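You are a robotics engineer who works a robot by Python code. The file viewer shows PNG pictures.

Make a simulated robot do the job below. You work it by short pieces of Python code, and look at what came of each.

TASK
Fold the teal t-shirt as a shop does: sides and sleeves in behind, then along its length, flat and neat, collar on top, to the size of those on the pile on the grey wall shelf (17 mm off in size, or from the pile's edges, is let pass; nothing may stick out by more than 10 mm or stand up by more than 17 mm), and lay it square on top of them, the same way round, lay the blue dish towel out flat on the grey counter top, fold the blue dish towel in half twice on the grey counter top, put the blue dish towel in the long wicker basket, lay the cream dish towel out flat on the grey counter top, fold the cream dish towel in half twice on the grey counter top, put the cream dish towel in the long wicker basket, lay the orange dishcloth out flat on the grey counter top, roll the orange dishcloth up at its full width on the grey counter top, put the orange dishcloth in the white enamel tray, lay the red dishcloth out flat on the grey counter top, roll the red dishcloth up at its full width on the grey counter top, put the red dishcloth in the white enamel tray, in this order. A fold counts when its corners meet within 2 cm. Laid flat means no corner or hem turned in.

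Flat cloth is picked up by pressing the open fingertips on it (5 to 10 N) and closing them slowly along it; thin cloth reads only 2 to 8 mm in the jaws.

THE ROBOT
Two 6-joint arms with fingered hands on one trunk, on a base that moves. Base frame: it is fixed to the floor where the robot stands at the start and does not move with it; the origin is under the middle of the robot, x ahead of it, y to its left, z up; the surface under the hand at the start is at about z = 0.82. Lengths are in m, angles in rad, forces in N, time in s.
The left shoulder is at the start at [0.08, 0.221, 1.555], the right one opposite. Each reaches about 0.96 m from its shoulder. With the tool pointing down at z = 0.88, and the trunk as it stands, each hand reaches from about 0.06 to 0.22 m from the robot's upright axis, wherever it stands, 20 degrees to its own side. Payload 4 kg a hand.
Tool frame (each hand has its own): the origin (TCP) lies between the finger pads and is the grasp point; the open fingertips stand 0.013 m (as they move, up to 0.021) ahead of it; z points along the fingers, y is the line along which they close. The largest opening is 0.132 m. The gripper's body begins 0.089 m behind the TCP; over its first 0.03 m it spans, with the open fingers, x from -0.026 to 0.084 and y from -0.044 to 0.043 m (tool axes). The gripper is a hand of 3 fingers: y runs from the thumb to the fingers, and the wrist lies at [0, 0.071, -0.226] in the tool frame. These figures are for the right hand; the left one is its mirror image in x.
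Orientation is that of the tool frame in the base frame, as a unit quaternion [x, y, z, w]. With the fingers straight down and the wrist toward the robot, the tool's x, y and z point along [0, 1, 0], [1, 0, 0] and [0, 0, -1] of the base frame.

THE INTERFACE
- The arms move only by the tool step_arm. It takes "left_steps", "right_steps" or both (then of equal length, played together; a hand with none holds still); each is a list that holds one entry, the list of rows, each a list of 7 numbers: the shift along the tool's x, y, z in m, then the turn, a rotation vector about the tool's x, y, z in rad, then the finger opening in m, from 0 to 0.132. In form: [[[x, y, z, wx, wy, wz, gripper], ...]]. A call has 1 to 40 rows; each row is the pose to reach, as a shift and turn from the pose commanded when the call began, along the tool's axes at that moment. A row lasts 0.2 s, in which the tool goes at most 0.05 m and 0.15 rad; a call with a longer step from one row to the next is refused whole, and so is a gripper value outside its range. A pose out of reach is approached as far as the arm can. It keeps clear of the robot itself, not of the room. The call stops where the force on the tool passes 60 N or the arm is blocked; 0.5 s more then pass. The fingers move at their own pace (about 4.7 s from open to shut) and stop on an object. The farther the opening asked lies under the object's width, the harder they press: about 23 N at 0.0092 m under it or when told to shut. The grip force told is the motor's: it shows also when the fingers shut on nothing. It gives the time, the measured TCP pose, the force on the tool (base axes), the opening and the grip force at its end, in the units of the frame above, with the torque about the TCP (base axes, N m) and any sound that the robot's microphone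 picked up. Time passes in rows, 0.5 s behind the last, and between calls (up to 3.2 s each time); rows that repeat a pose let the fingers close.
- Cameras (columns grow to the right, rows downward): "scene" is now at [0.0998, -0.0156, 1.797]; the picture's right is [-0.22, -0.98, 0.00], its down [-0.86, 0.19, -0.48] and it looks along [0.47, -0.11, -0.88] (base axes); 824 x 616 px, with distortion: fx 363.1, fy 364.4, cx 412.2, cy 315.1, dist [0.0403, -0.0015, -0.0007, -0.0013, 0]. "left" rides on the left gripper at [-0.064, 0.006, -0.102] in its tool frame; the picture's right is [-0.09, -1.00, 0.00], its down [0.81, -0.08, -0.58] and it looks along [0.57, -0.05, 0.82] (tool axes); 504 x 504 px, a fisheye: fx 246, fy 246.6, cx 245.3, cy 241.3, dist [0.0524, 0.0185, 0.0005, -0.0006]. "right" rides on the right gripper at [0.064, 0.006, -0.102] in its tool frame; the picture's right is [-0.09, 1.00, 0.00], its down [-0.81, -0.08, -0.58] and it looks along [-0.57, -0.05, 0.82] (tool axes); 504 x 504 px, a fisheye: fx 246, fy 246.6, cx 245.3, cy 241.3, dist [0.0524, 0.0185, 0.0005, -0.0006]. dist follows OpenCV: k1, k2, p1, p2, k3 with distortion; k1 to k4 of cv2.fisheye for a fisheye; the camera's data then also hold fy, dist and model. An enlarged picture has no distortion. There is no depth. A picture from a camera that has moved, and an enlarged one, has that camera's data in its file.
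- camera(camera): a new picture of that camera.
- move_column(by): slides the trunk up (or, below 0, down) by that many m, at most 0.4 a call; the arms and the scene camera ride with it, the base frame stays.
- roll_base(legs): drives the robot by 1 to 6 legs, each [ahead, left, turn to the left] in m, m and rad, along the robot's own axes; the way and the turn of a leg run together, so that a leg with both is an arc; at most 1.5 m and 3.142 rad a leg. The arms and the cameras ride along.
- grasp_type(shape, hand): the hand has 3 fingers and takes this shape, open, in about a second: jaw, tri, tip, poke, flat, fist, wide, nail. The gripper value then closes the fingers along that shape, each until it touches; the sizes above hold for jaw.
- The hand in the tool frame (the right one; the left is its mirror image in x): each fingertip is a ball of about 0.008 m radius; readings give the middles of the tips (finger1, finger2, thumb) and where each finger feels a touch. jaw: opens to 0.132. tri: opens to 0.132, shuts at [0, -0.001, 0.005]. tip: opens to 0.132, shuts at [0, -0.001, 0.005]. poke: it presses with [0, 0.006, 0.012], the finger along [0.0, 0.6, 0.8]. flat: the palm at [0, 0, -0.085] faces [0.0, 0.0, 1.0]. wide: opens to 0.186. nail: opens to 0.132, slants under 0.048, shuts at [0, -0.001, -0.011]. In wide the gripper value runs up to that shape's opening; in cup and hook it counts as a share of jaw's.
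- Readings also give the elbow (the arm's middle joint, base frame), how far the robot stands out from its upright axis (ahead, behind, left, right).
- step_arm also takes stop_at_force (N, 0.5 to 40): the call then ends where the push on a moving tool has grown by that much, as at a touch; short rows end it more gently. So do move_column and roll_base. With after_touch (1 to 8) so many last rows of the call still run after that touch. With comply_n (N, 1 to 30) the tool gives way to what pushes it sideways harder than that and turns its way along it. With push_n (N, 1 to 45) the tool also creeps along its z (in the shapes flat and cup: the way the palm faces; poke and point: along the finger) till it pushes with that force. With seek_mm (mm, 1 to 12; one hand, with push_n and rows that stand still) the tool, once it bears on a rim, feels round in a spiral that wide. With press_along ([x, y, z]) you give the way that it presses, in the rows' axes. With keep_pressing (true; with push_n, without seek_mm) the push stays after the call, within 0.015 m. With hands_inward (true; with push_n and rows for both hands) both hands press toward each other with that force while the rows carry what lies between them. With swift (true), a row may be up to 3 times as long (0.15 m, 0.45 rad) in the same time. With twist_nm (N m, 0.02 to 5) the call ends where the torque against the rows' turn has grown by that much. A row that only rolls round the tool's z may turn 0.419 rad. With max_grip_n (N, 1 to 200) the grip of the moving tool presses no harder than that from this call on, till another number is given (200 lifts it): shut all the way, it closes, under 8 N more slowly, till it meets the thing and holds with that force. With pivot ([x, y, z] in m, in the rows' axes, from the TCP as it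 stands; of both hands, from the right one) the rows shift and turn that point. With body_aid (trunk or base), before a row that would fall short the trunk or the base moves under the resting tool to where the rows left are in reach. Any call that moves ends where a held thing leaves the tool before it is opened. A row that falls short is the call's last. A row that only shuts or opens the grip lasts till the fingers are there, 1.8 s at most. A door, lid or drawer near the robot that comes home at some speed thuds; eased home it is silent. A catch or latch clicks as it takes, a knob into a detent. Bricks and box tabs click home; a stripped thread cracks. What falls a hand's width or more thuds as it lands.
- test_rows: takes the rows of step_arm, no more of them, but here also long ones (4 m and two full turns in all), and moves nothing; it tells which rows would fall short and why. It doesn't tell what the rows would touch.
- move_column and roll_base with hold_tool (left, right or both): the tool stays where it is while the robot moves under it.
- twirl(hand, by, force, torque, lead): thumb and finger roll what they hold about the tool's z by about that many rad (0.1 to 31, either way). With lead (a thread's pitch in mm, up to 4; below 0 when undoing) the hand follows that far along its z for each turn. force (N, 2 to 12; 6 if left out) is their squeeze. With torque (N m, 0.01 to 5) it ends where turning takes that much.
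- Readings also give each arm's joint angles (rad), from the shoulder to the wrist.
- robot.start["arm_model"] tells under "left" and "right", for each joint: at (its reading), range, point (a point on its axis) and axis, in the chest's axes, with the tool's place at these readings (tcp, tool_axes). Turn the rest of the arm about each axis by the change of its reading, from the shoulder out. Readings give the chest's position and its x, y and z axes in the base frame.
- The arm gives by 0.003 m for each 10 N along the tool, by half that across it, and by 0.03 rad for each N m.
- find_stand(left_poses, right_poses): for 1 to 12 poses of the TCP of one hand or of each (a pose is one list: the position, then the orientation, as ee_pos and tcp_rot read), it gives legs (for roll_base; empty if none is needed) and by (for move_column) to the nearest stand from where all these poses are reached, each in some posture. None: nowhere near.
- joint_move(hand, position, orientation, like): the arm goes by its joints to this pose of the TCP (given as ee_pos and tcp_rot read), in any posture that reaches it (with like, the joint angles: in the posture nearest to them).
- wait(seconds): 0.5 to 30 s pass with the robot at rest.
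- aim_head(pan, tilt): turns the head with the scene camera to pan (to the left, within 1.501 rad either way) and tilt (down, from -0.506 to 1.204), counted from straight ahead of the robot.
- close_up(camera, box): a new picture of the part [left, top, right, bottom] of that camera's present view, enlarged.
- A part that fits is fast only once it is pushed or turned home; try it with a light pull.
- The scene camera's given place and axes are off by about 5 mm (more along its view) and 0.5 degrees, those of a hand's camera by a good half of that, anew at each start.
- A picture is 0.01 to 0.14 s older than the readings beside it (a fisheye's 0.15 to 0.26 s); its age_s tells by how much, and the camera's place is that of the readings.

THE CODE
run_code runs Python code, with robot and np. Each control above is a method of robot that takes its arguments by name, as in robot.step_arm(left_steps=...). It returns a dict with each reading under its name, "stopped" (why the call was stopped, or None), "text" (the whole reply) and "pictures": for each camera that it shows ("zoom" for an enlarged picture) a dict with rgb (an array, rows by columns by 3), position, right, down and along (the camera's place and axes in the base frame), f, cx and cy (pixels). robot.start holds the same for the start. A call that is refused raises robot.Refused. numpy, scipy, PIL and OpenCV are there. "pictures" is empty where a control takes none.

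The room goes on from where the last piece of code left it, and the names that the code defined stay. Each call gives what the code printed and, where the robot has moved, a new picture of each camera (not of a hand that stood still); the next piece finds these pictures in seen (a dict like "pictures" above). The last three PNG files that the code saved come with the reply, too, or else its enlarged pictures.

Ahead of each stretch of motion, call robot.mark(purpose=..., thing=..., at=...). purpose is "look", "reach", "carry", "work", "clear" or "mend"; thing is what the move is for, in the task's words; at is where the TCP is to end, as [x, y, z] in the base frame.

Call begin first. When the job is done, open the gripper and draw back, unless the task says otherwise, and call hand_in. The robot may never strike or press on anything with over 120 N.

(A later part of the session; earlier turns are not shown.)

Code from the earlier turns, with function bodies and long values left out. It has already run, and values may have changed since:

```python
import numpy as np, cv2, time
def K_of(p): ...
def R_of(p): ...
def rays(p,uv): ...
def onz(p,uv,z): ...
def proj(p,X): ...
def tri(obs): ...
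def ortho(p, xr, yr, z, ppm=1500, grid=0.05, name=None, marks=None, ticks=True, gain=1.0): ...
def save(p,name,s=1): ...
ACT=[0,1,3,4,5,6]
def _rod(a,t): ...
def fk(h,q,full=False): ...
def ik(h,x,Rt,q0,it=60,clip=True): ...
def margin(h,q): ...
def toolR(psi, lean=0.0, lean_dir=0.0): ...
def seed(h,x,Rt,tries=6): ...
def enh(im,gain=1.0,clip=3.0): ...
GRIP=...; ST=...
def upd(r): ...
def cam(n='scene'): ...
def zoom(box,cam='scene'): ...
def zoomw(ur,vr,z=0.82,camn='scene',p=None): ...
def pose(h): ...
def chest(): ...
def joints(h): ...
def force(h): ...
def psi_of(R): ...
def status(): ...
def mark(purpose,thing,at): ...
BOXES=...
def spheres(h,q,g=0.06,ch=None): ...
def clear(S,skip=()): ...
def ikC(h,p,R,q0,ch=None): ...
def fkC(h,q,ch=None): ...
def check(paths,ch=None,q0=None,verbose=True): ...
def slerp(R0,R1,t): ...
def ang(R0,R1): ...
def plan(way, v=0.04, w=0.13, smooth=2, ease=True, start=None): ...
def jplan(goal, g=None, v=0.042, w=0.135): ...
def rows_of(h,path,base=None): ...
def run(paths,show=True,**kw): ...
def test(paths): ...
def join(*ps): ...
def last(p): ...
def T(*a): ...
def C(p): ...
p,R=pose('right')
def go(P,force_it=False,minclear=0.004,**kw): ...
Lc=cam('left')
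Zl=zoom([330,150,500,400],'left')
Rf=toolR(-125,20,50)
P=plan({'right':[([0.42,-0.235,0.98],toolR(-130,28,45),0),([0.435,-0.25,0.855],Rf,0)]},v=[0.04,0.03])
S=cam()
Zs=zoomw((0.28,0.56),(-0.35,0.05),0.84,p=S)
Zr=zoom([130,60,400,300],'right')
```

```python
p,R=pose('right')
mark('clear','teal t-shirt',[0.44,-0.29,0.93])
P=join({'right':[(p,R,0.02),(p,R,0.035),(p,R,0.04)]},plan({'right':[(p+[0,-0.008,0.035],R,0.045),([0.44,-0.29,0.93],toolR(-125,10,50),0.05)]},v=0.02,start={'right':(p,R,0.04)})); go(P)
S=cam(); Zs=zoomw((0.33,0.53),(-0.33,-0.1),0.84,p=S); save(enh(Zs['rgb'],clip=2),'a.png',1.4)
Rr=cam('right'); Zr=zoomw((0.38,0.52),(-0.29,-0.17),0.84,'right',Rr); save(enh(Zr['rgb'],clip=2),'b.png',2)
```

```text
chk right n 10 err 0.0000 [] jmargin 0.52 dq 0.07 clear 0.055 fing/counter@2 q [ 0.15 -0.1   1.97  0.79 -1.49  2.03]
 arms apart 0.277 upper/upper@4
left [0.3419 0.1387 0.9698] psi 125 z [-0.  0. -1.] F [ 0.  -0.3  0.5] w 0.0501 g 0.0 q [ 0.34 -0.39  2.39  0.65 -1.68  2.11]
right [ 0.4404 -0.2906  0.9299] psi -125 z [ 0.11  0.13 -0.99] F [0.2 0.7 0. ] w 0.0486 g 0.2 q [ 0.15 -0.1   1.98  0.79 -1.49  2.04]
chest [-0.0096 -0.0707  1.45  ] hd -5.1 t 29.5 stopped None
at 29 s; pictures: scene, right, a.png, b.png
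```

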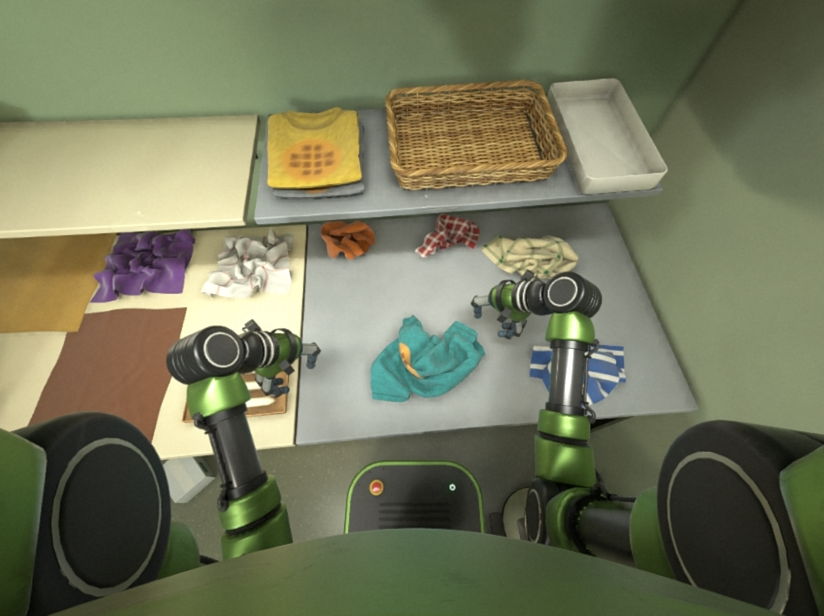

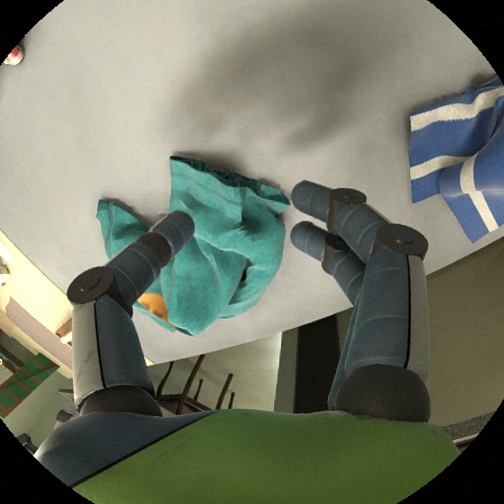

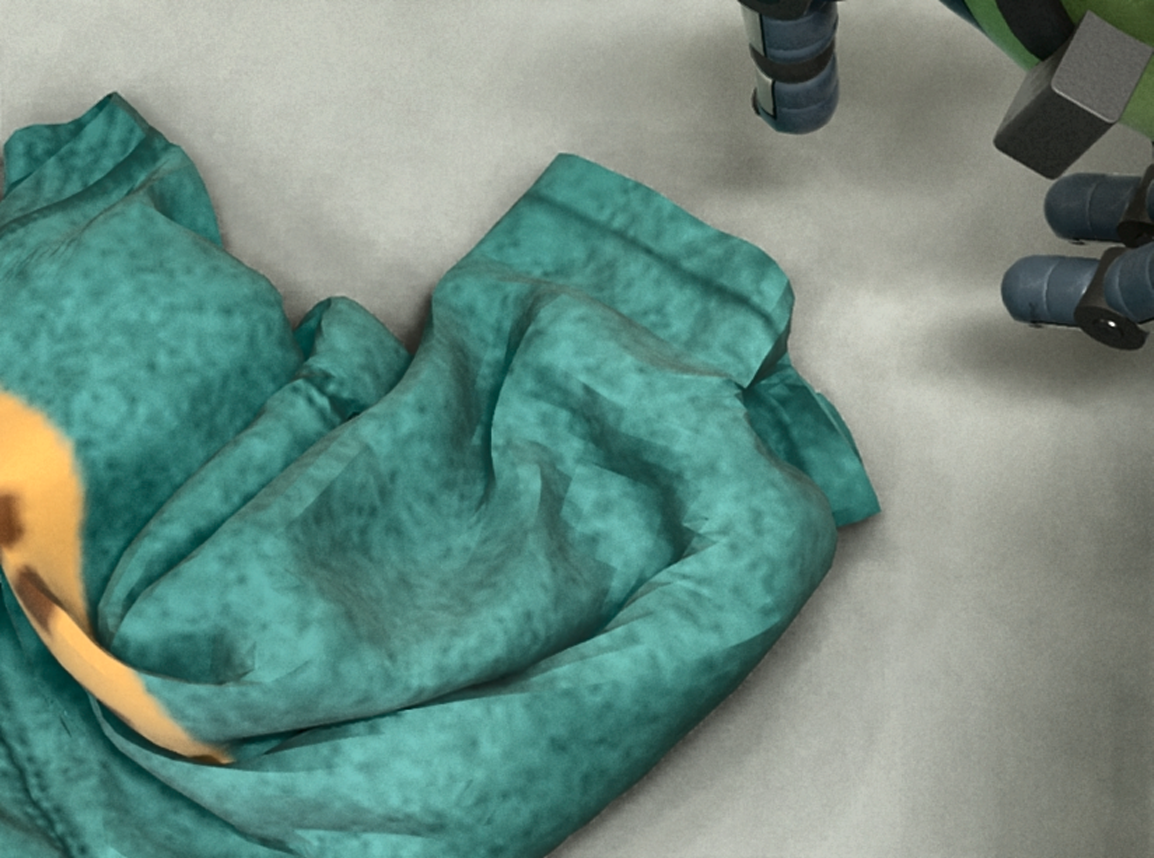

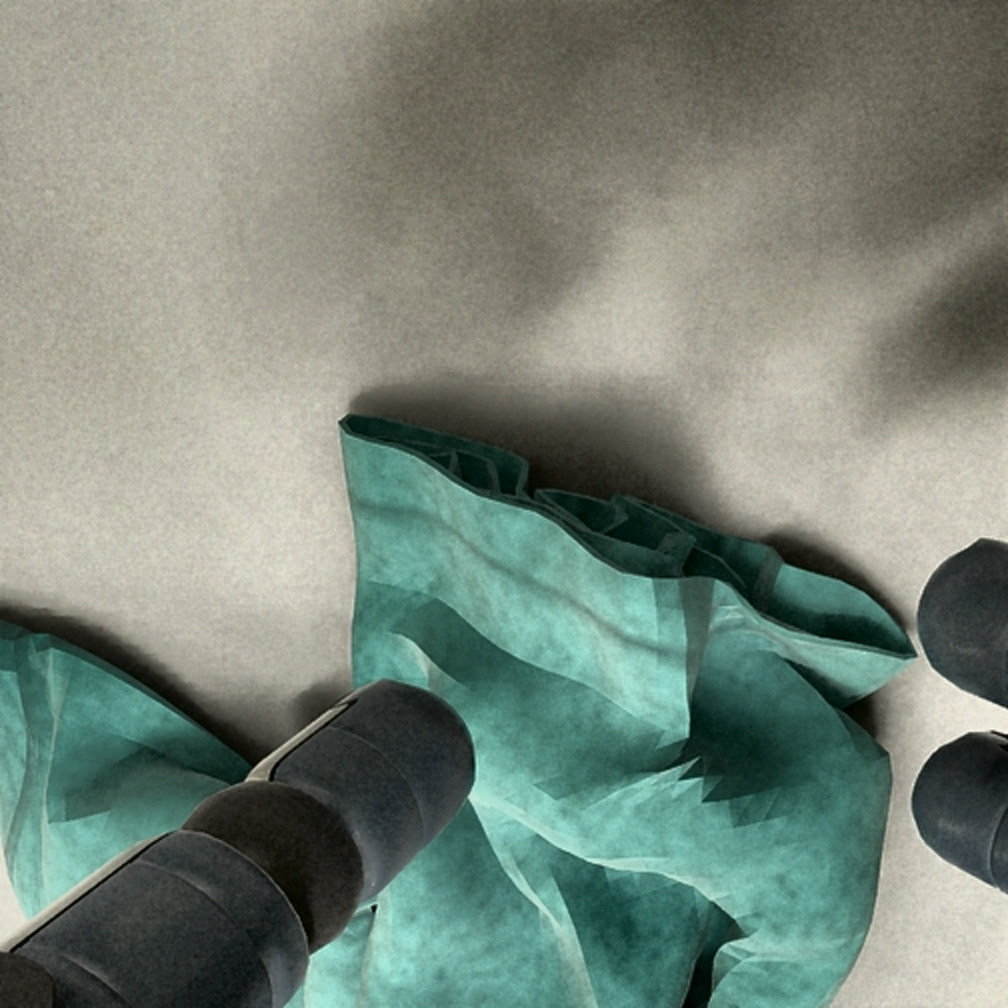

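```python
def gam(im,g=0.55):
    return (255*(im/255.)**g).astype(np.uint8)
Zr2=zoom([215,150,300,235],'right'); save(enh(gam(Zr2['rgb']),clip=3),'a.png',2)
Zr3=zoom([163,130,248,215],'right'); save(enh(gam(Zr3['rgb']),clip=3),'b.png',2)
Zs2=zoom([455,320,495,365]); save(enh(gam(Zs2['rgb']),clip=3),'c.png',1.3)
```

```text
at 29 s; pictures: a.png, b.png, c.png
```

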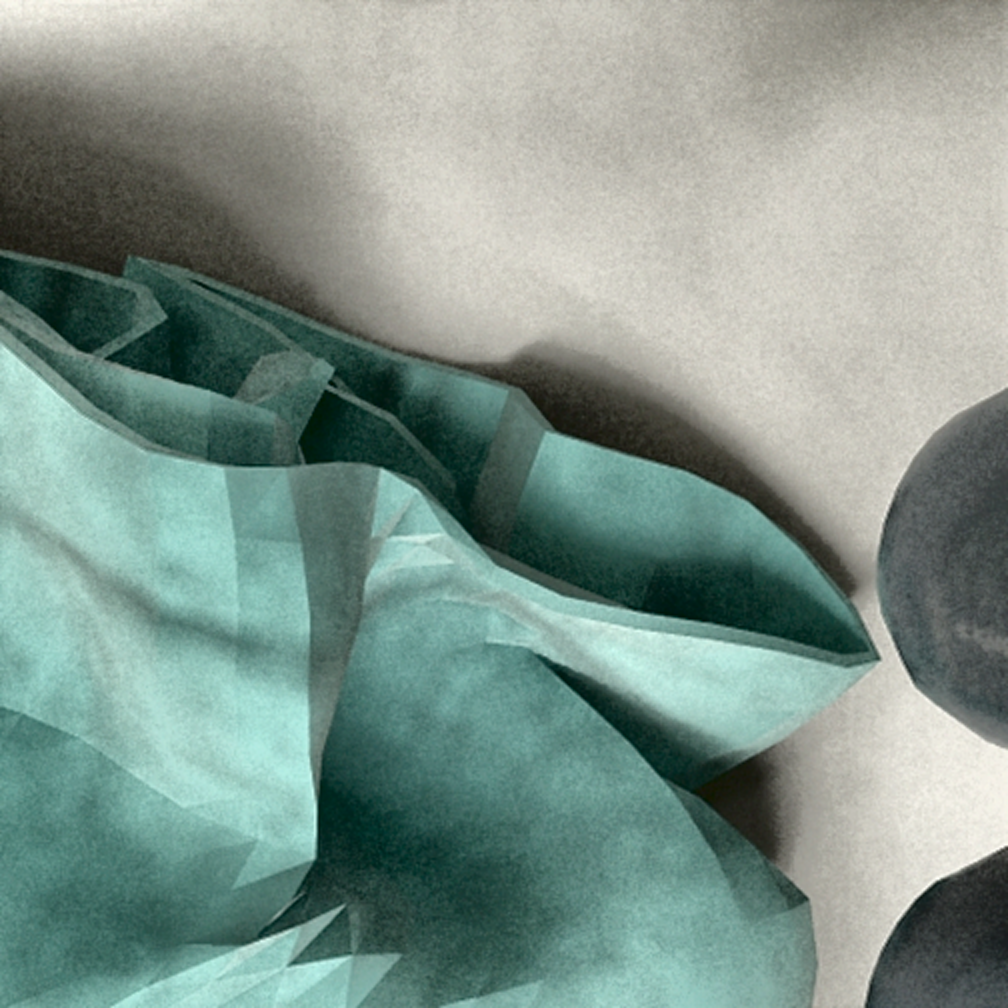

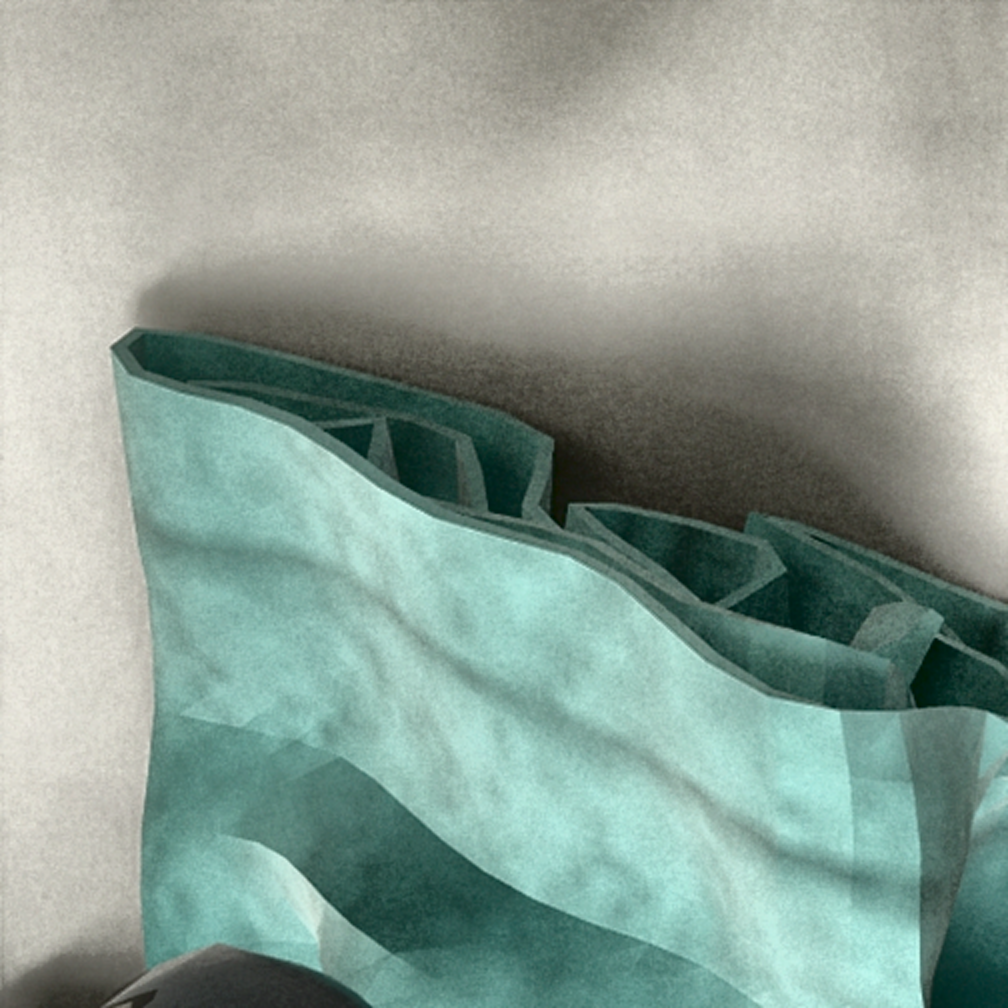

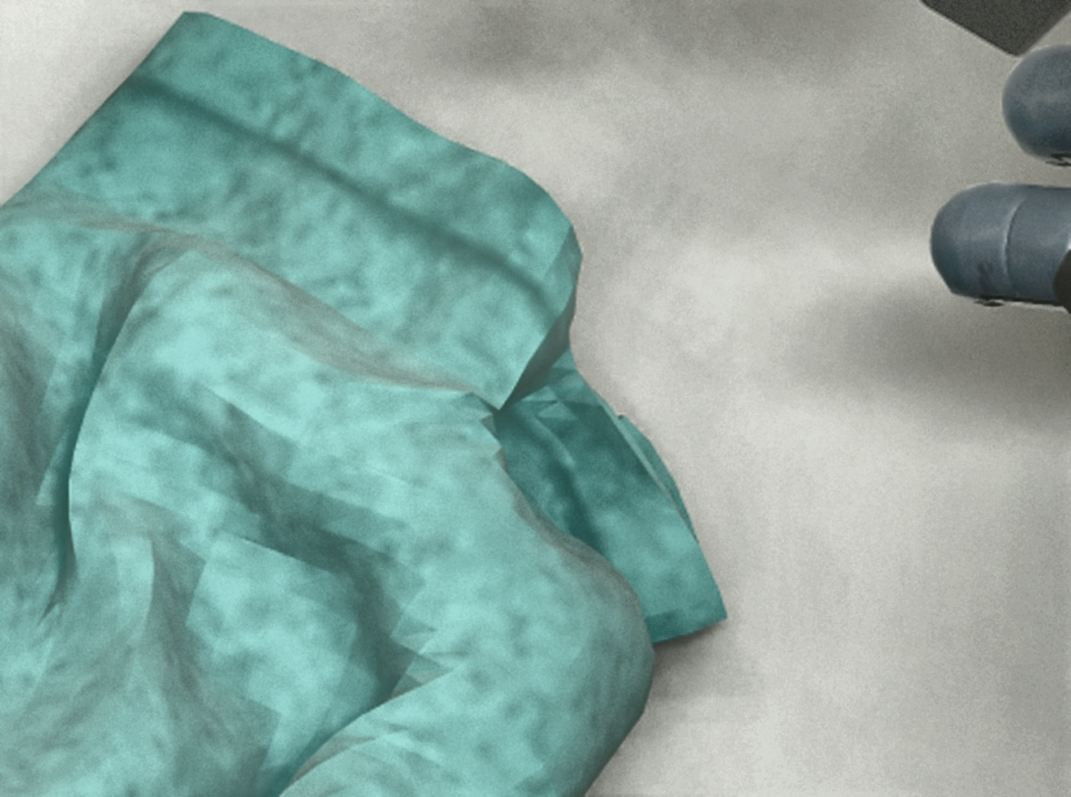

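```python
S=cam(); Zs=zoomw((0.28,0.56),(-0.3,0.08),0.83,p=S)
ortho(Zs,(0.28,0.56),(-0.3,0.08),0.826,3000,name='a.png',gain=1.15)
for psi in (44,55,65):
    q,e=ikC('left',[0.43,-0.01,0.835],toolR(psi),joints('left')); print(psi,q[ACT].round(2),round(e,4))
```

```text
44 [-0.17  0.07  1.56  0.63 -1.96  1.17] 0.0
55 [-0.15  0.04  1.59  0.67 -1.85  1.32] 0.0
65 [-0.14  0.01  1.63  0.69 -1.75  1.46] 0.0
at 29 s; pictures: a.png
```

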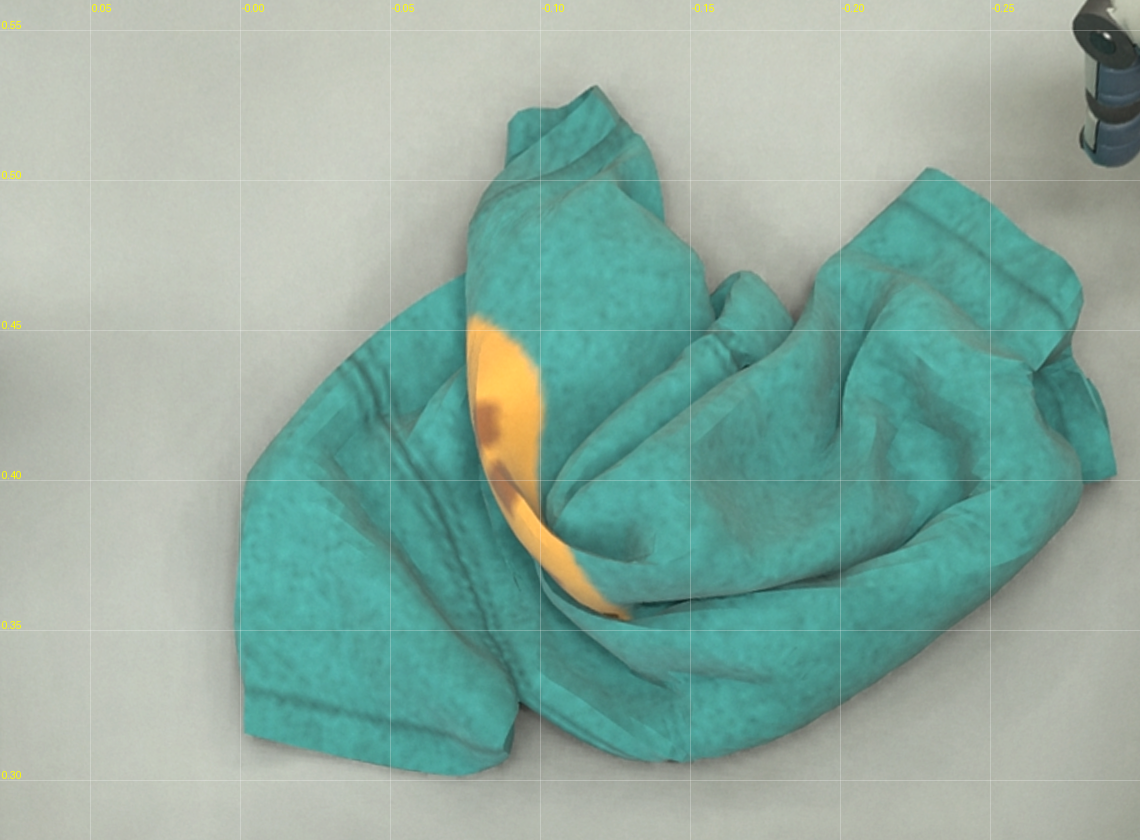

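```python
def press_pinch(hs,f=6,n0=3,step=0.005,**kw):
    P={}
    n=max(int(np.ceil(GRIP[h]/step)) for h in hs)
    for h in hs:
        p,R=pose(h); g=GRIP[h]
        P[h]=[(p,R,g)]*n0+[(p,R,g*(1-(i+1)/n)) for i in range(n)]+[(p,R,0)]*2
    r=run(P,push_n=f,**kw)
    for h in hs: print(h,'tips',ST[h+'_fingertips'])
    return r
def tipzoom(h,name,s=1.6):
    Z=zoom([140,130,360,330] if h=='right' else [140,130,360,330],h); save(enh(Z['rgb'],clip=2),name,s); return Z
mark('reach','teal t-shirt shoulder',[0.433,-0.039,0.835])
Rg=toolR(46)
P=plan({'left':[([0.43,-0.03,0.88],toolR(52),0.034),([0.433,-0.039,0.839],Rg,0.034)]},v=[0.04,0.02]); go(P)
tipzoom('left','a.png')
press_pinch(['left'])
tipzoom('left','b.png')
```

```text
chk left n 14 err 0.0001 [] jmargin 0.07 dq 0.09 clear 0.049 wrist/shelf@10 q [-0.23  0.09  1.54  0.66 -1.9   1.26]
 arms apart 0.152 cam/thumb@13
left [ 0.4322 -0.0394  0.8394] psi 46 z [ 0.  0. -1.] F [-0.1 -0.9  0.2] w 0.0347 g 0.1 q [-0.23  0.08  1.56  0.66 -1.91  1.27]
right [ 0.4403 -0.2906  0.93  ] psi -125 z [ 0.11  0.13 -0.99] F [0.4 0.8 0. ] w 0.0486 g 0.0 q [ 0.15 -0.11  1.99  0.79 -1.5   2.04]
chest [-0.0087 -0.0711  1.45  ] hd -5.1 t 33.5 stopped None
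left [ 0.432  -0.0391  0.8326] psi 46 z [-0.  0. -1.] F [-1.4 -1.2  6.3] w 0.0066 g 23.1 q [-0.23  0.08  1.54  0.65 -1.89  1.25]
right [ 0.44   -0.2908  0.9302] psi -125 z [ 0.11  0.13 -0.99] F [0.3 0.6 0.3] w 0.0486 g 0.1 q [ 0.15 -0.11  1.99  0.79 -1.5   2.04]
chest [-0.0094 -0.0711  1.45  ] hd -5.1 t 37.9 stopped None
left tips [[-0.0118, 0.007, 0.0032], [0.0118, 0.0061, 0.0038], [0.0004, -0.0051, -0.0001]]
at 38 s; pictures: scene, left, a.png, b.png
```

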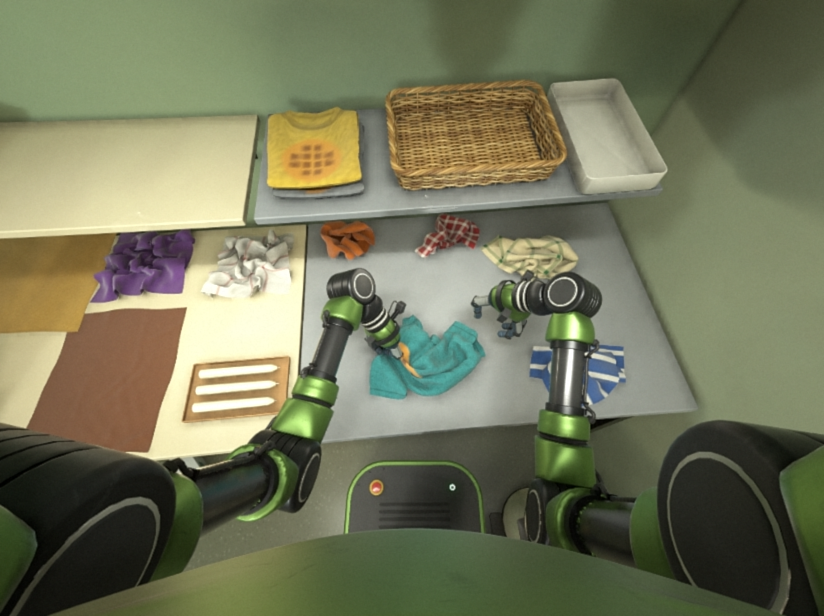

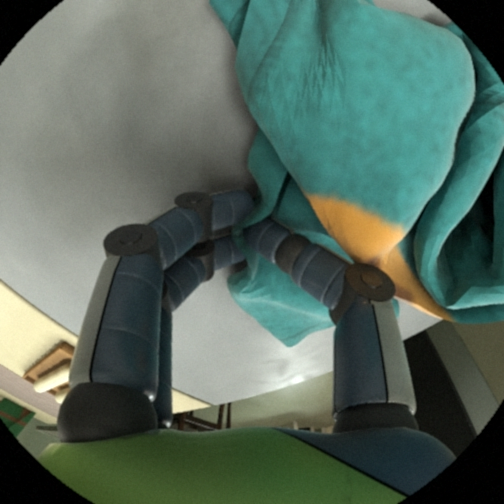

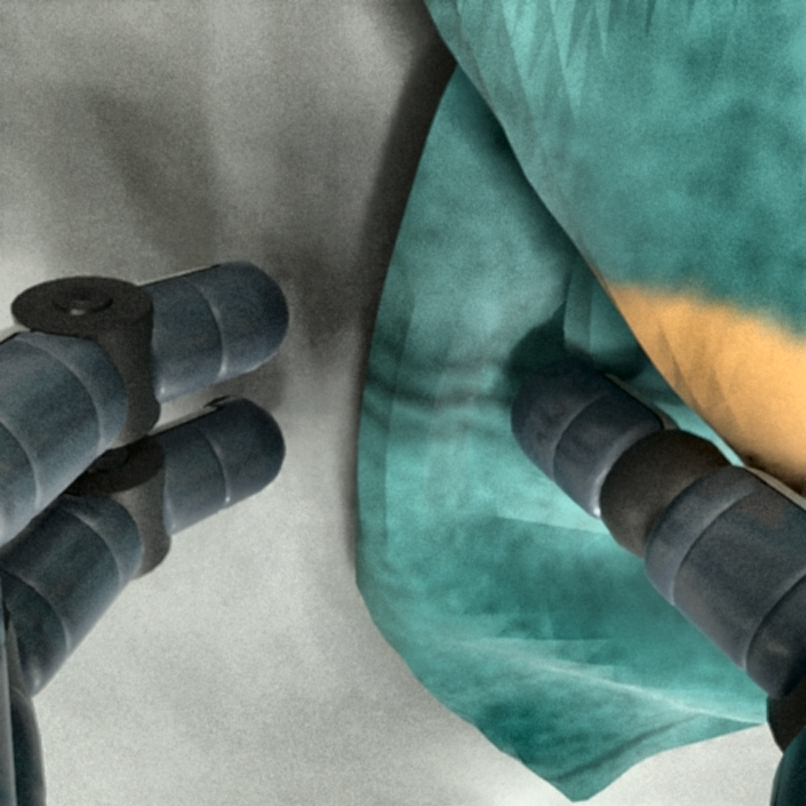

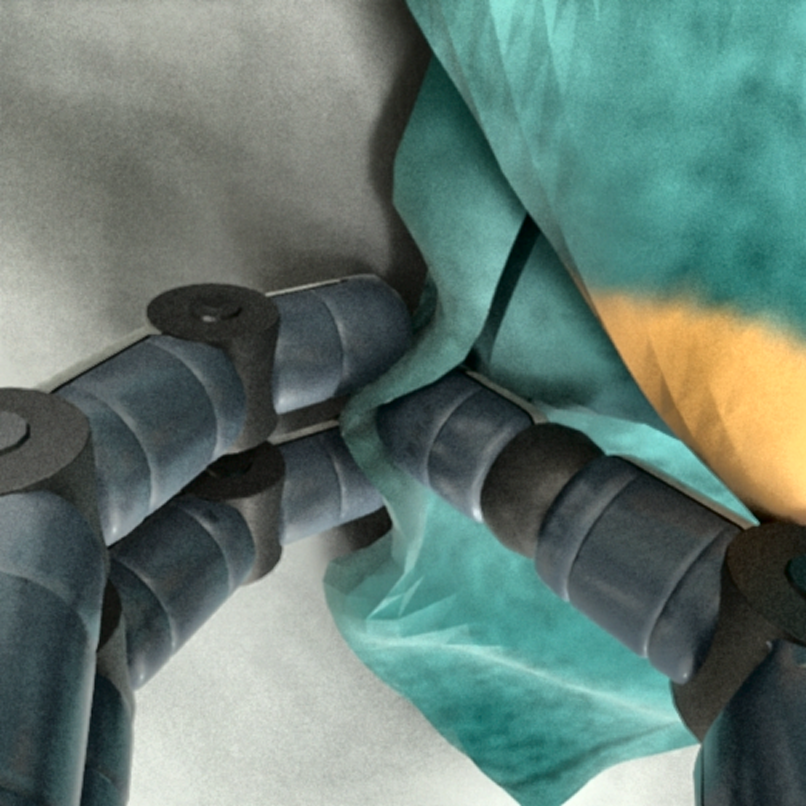

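```python
c,Rc=chest()
def scan(h,p,ch,psis,leans,dirs,q0=None,top=8):
    out=[]
    for psi in psis:
        for l in leans:
            for d in dirs:
                R=toolR(psi,l,d); q,e=ikC(h,p,R,joints(h) if q0 is None else q0,ch)
                if e<1e-3: out.append((round(min(margin(h,q),abs(q[5])),2),psi,l,d,q[ACT].round(2),'%.3f %s'%clear(spheres(h,q,0.02,ch))))
    out.sort(key=lambda a:-a[0])
    for o in out[:top]: print(o)
for dU in (0,-0.1):
    ch=(c+[dU,0,0.13],Rc); print(dU)
    scan('left',[0.45,-0.02,1.29],ch,(0,25,46,70),(30,45,60,75),(-60,-30,0))
```

```text
0
(np.float64(0.32), 70, 75, -60, array([ 0.3 , -0.17,  2.15,  1.84, -1.68,  1.16]), '0.131 wrist/shelf2')
(np.float64(0.28), 70, 60, -60, array([ 0.26, -0.1 ,  2.26,  1.64, -1.72,  1.44]), '0.155 fing/shelf')
(np.float64(0.19), 70, 45, -60, array([ 0.19,  0.02,  2.32,  1.46, -1.82,  1.72]), '0.166 fing/shelf')
(np.float64(0.13), 70, 75, -30, array([ 0.13, -0.42,  2.44,  1.34, -1.33,  0.79]), '0.174 fing/shelf')
(np.float64(0.12), 46, 75, -60, array([ 0.29, -0.11,  2.16,  1.71, -1.89,  0.88]), '0.136 wrist/shelf2')
(np.float64(0.08), 46, 75, -30, array([ 0.11, -0.36,  2.49,  1.11, -1.52,  0.61]), '0.181 fing/shelf')
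(np.float64(0.05), 46, 60, -60, array([ 0.24, -0.02,  2.25,  1.58, -1.96,  1.17]), '0.158 fing/shelf')
(np.float64(0.04), 70, 30, -60, array([ 0.08,  0.15,  2.33,  1.3 , -1.97,  1.97]), '0.174 fing/shelf')
-0.1
(np.float64(0.37), 70, 75, -60, array([ 0.25,  0.08,  1.87,  1.82, -1.64,  1.13]), '0.131 wrist/shelf2')
(np.float64(0.36), 70, 75, -30, array([ 0.12, -0.13,  2.21,  1.32, -1.33,  0.85]), '0.174 fing/shelf')
(np.float64(0.32), 46, 75, -30, array([ 0.1 , -0.08,  2.25,  1.11, -1.53,  0.65]), '0.181 fing/shelf')
(np.float64(0.32), 70, 60, -60, array([ 0.22,  0.15,  1.97,  1.61, -1.69,  1.4 ]), '0.155 fing/shelf')
(np.float64(0.3), 70, 60, -30, array([ 0.08, -0.01,  2.26,  1.14, -1.51,  1.22]), '0.181 fing/shelf')
(np.float64(0.28), 25, 75, -30, array([ 0.06, -0.04,  2.29,  0.88, -1.67,  0.44]), '0.190 fing/shelf')
(np.float64(0.28), 70, 45, -30, array([ 0.04,  0.15,  2.25,  1.03, -1.73,  1.52]), '0.186 fing/shelf')
(np.float64(0.24), 46, 60, -30, array([ 0.06,  0.07,  2.27,  1.  , -1.77,  0.97]), '0.186 fing/shelf')
at 38 s; pictures: none, as the robot has not moved
```

```python
mark('work','teal t-shirt',[0.44,-0.05,1.29])
r=upd(robot.move_column(by=0.13))
P=plan({'left':[([0.435,-0.05,1.10],toolR(60,35,-55),0),([0.44,-0.05,1.29],toolR(70,62,-60),0)],
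        'right':[([0.43,-0.28,1.06],toolR(-110,35,70),0.06),([0.42,-0.25,1.06],toolR(-100,55,75),0.07)]}); go(P)
S=cam(); Zs=zoomw((0.30,0.56),(-0.2,0.1),1.1,p=S); save(enh(Zs['rgb'],clip=2),'a.png',1.4)
```

```text
chk left n 12 err 0.0000 [] jmargin 0.13 dq 0.12 clear 0.034 wrist/shelf@0 q [ 0.18 -0.15  2.29  1.62 -1.63  1.4 ]
 chk right n 12 err 0.0000 [] jmargin 0.14 dq 0.11 clear 0.064 cam/shelf@0 q [ 0.4  -0.03  1.5   1.63 -1.86  1.42]
 arms apart 0.155 cam/thumb@0
left [ 0.4401 -0.0493  1.2913] psi 51 z [ 0.44 -0.77 -0.47] F [-1.  -1.8 -0.9] w 0.0066 g 23.1 q [ 0.18 -0.15  2.3   1.62 -1.64  1.4 ]
right [ 0.4202 -0.2499  1.0612] psi -96 z [ 0.21  0.79 -0.58] F [1.7 0.  3.1] w 0.0686 g 0.1 q [ 0.4  -0.04  1.51  1.63 -1.87  1.43]
chest [-0.0088 -0.071   1.5797] hd -5.1 t 43.1 stopped None
at 44 s; pictures: scene, right, left, a.png
```

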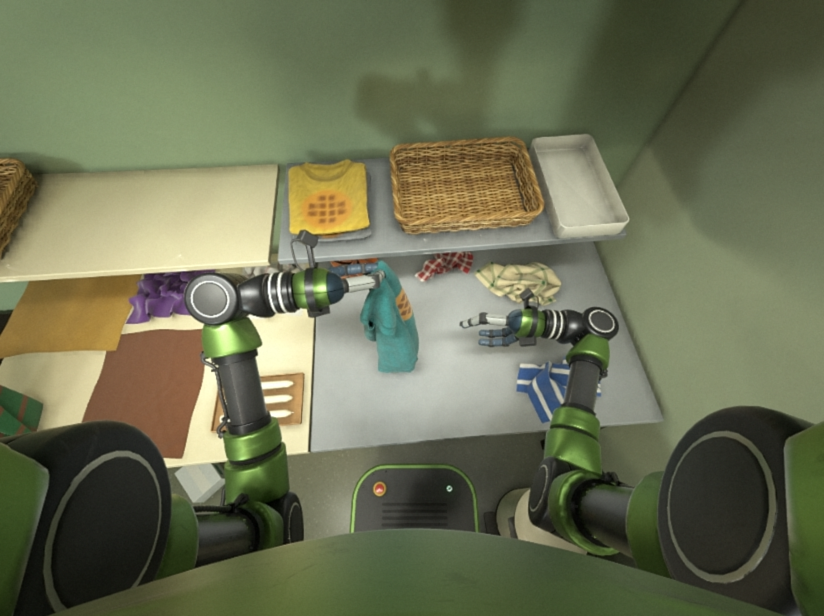

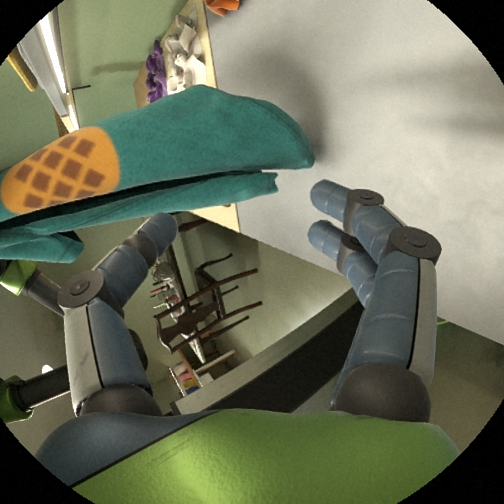

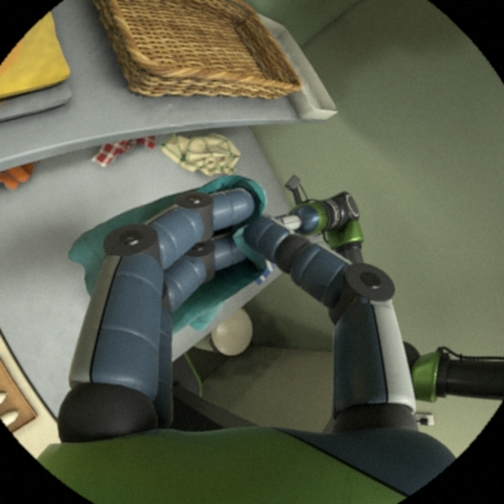

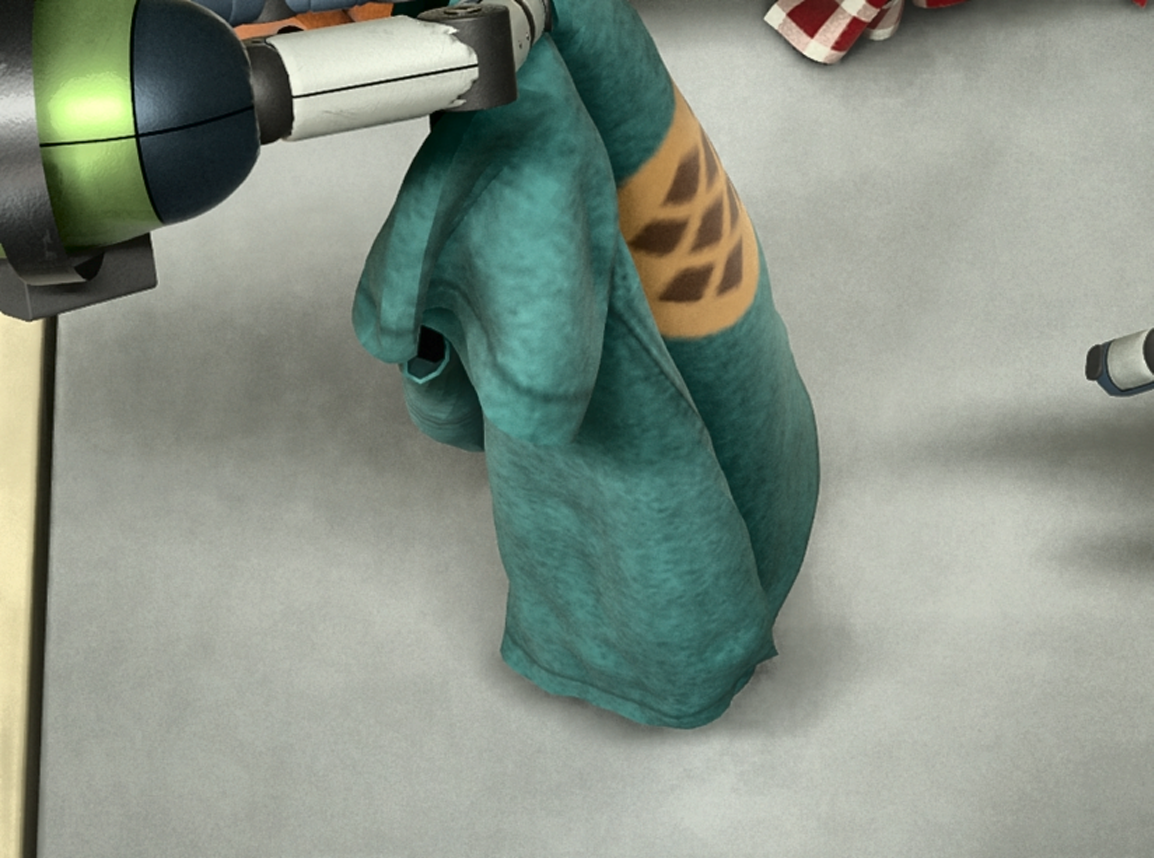

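```python
Zl=zoom([50,150,300,360],'left'); save(enh(gam(Zl['rgb'],0.7),clip=2),'a.png',2)
Zr=zoom([0,70,200,290],'right'); save(enh(gam(Zr['rgb'],0.7),clip=2),'b.png',2)
Zs=zoom([345,255,425,345]); save(enh(gam(Zs['rgb'],0.7),clip=2),'c.png',1.3)
```

```text
at 47 s; pictures: a.png, b.png, c.png
```

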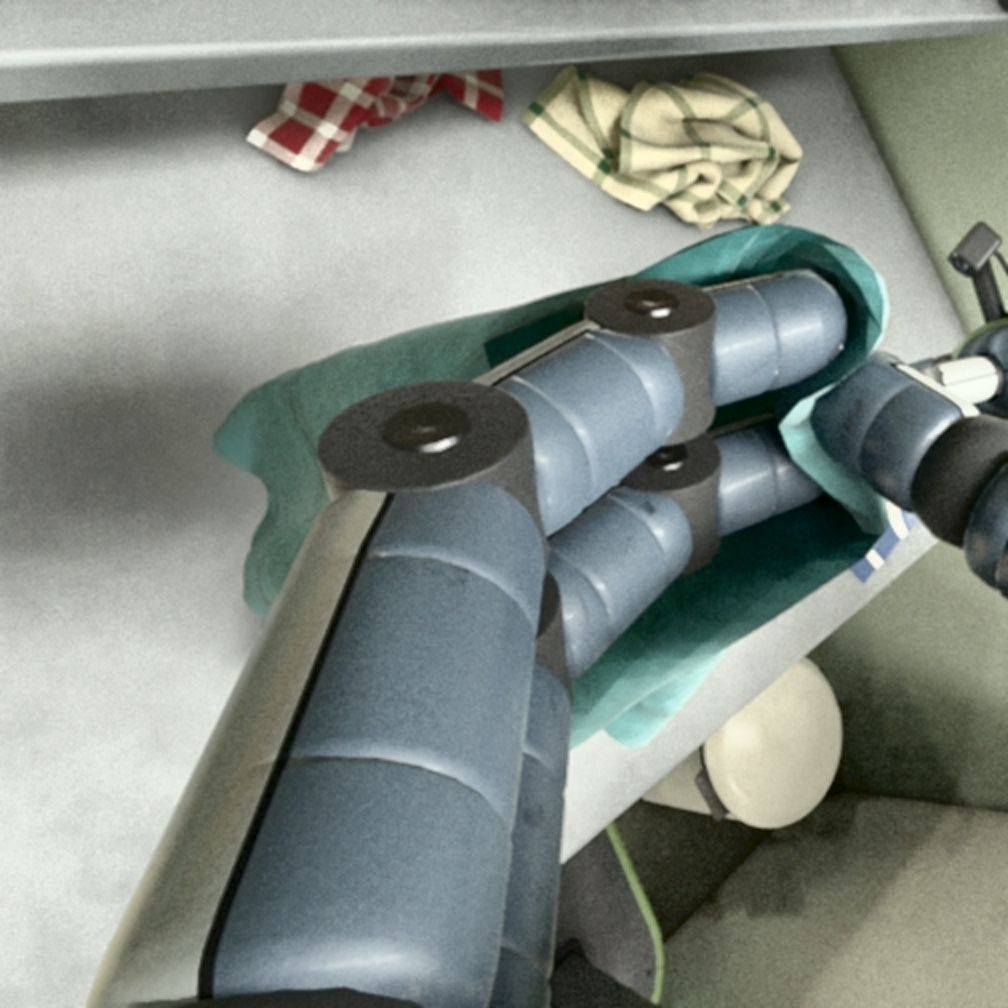

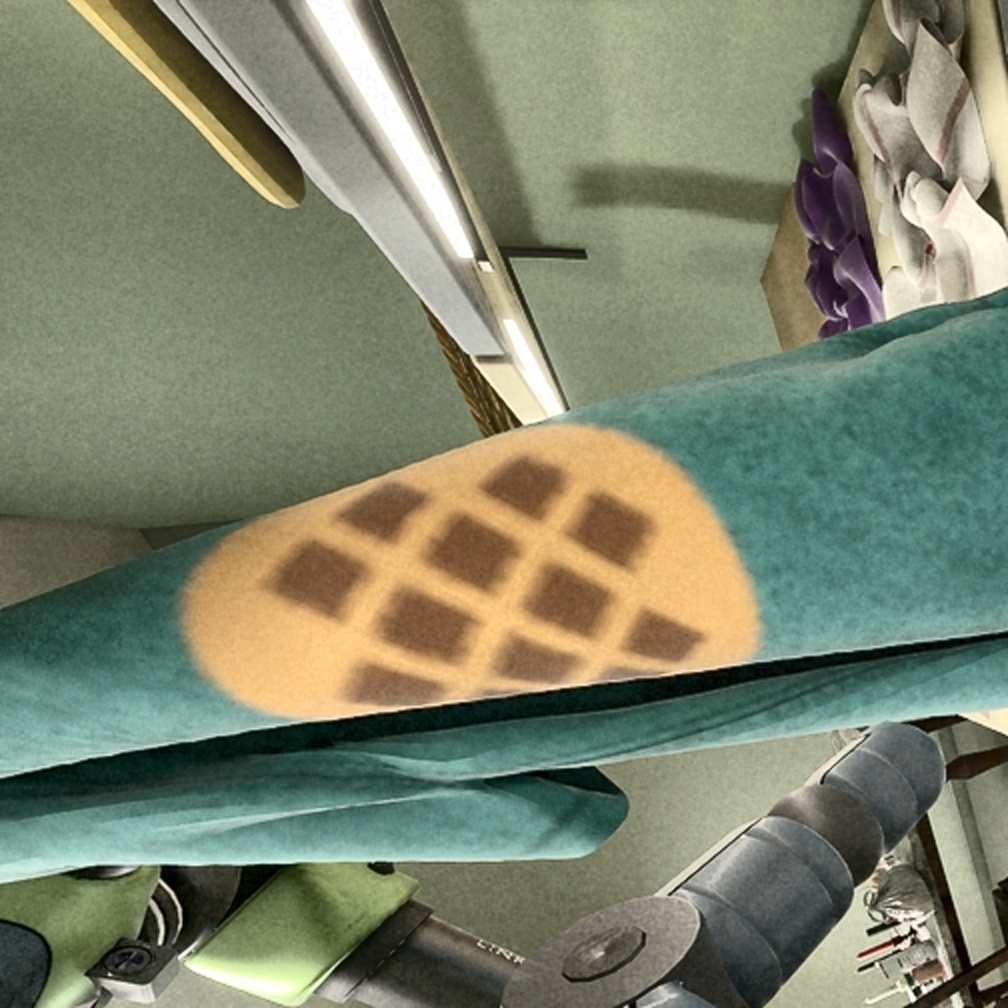

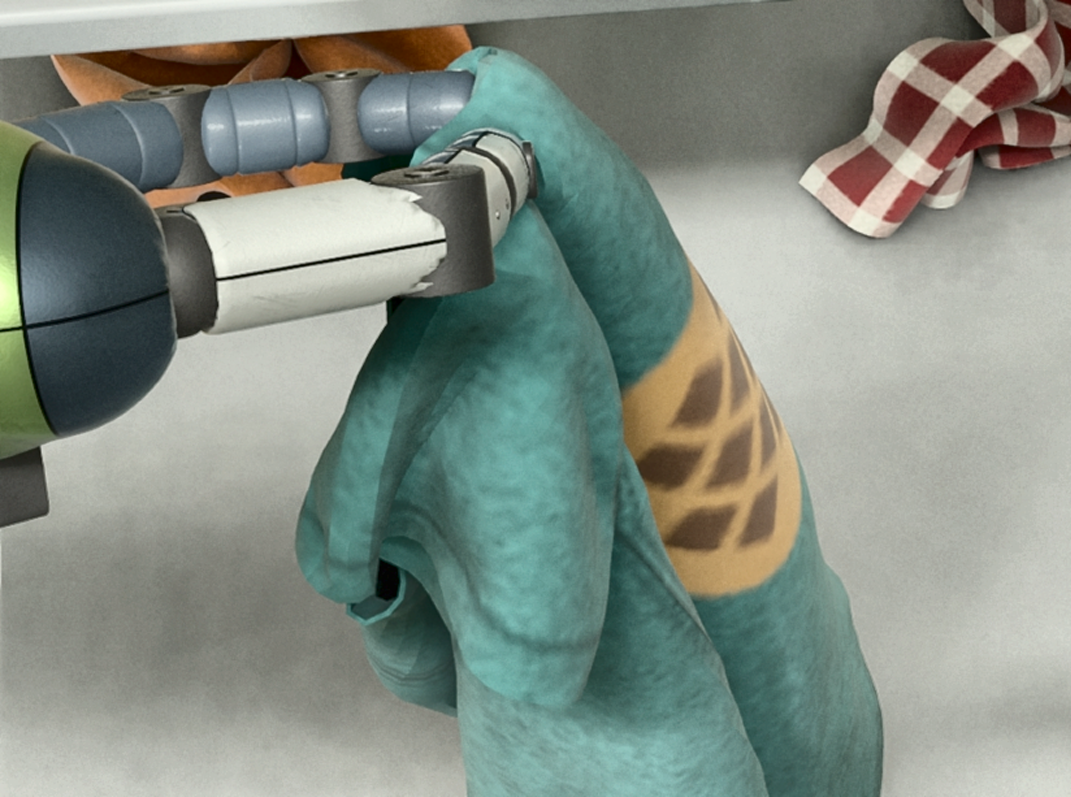

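```python
BOXES['shelf']=([0.56,-0.61,1.13],[0.87,0.175,1.175])
mark('work','teal t-shirt',[0.27,-0.10,0.87])
P1=plan({'left':[([0.505,-0.02,1.27],toolR(70,62,-60),0)],'right':[([0.42,-0.33,1.07],toolR(-105,30,70),0.05)]}); 
go(P1,show=False)
r=upd(robot.move_column(by=-0.07))
P=plan({'left':[([0.50,-0.02,1.10],toolR(72,55,-62),0),([0.40,-0.055,0.97],toolR(76,45,-65),0),([0.275,-0.10,0.87],toolR(80,35,-70),0)]},v=0.035); go(P)
S=cam(); Zs=zoomw((0.25,0.62),(-0.22,0.12),0.84,p=S); save(enh(Zs['rgb'],clip=2),'a.png',1.4)
```

```text
chk left n 6 err 0.0001 [] jmargin 0.29 dq 0.06 clear 0.103 fing/shelf@5 q [ 0.24  0.01  2.06  1.65 -1.7   1.33]
 chk right n 6 err 0.0000 [] jmargin 0.12 dq 0.10 clear 0.074 cam/shelf@5 q [ 0.47 -0.02  1.77  1.26 -1.88  1.61]
 arms apart 0.287 thumb/thumb@0
 chk left n 15 err 0.0000 [] jmargin 0.29 dq 0.10 clear 0.034 cam/shelf@3 q [-0.28 -0.49  1.75  1.36 -1.13  1.06]
 arms apart 0.254 thumb/thumb@9
left [ 0.2756 -0.1013  0.8691] psi 75 z [ 0.2  -0.54 -0.82] F [ 0.2 -1.3  0.1] w 0.0058 g 23.4 q [-0.29 -0.49  1.74  1.37 -1.13  1.05]
right [ 0.4202 -0.3304  1.0005] psi -104 z [ 0.17  0.47 -0.86] F [0.9 0.1 2.3] w 0.0499 g 0.0 q [ 0.47 -0.02  1.78  1.26 -1.88  1.61]
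chest [-0.0096 -0.0711  1.5101] hd -5.1 t 54.0 stopped None
at 54 s; pictures: scene, right, left, a.png
```

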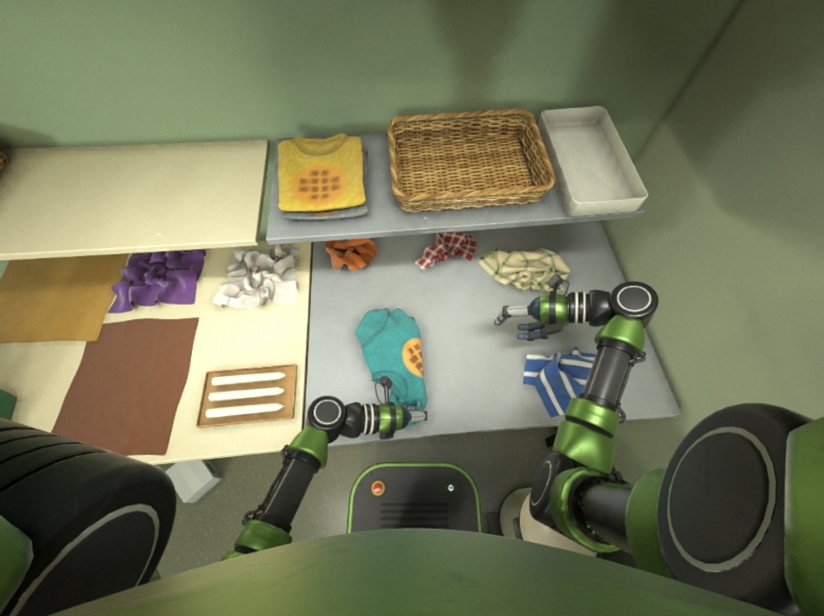

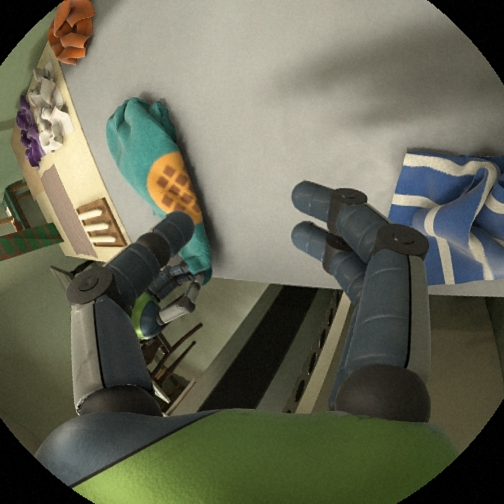

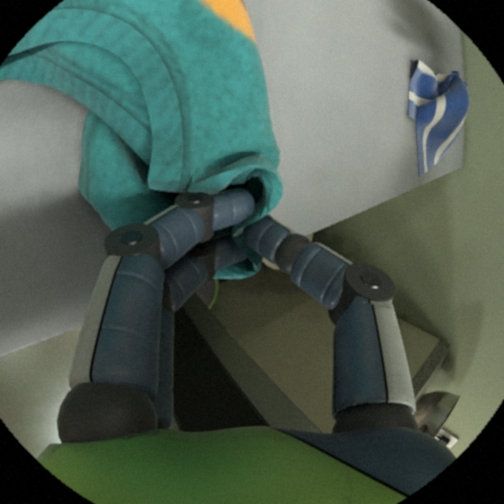

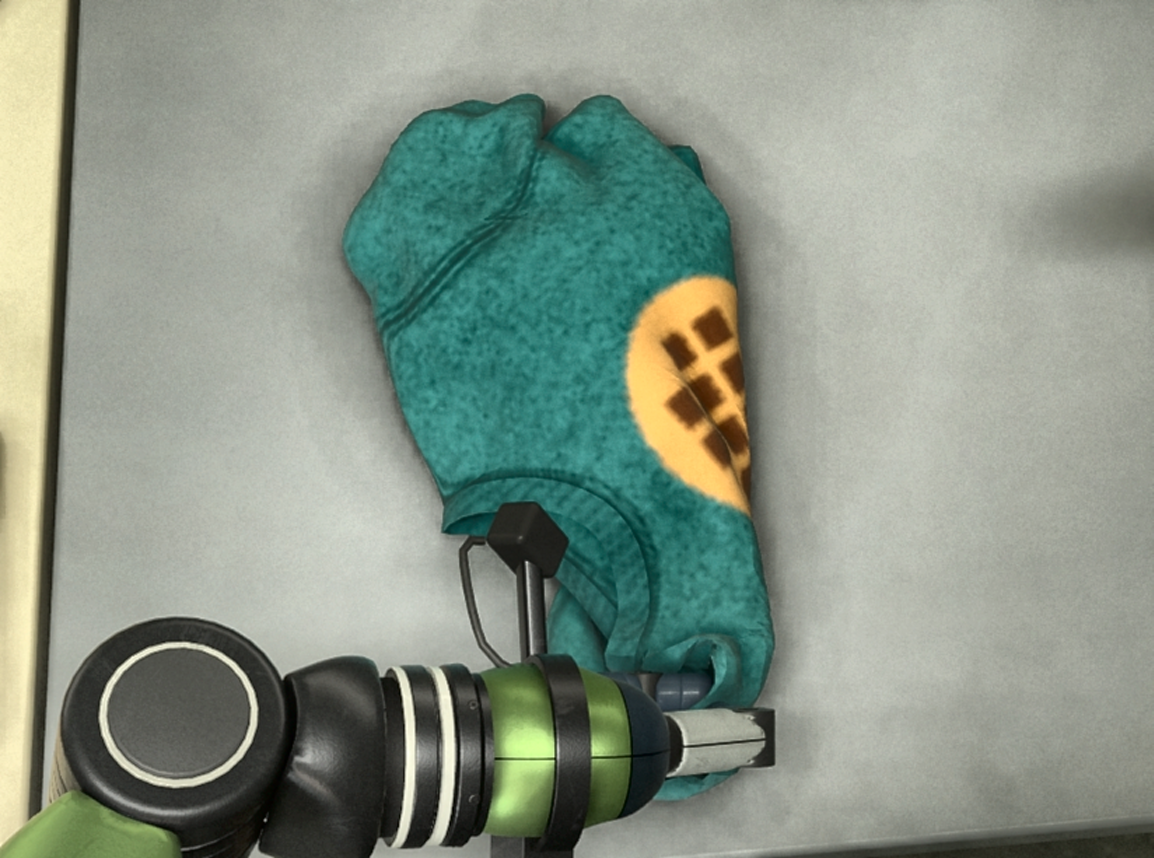

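```python
Rr=cam('right'); Zr=zoom([85,85,205,205],'right'); save(enh(Zr['rgb'],clip=2),'a.png',2)
ortho(Zs,(0.25,0.6),(-0.15,0.1),0.835,3000,name='b.png',gain=1.2)
Zl=zoom([0,0,250,200],'left'); save(enh(Zl['rgb'],clip=2),'c.png',1.6)
```

```text
at 59 s; pictures: a.png, b.png, c.png
```

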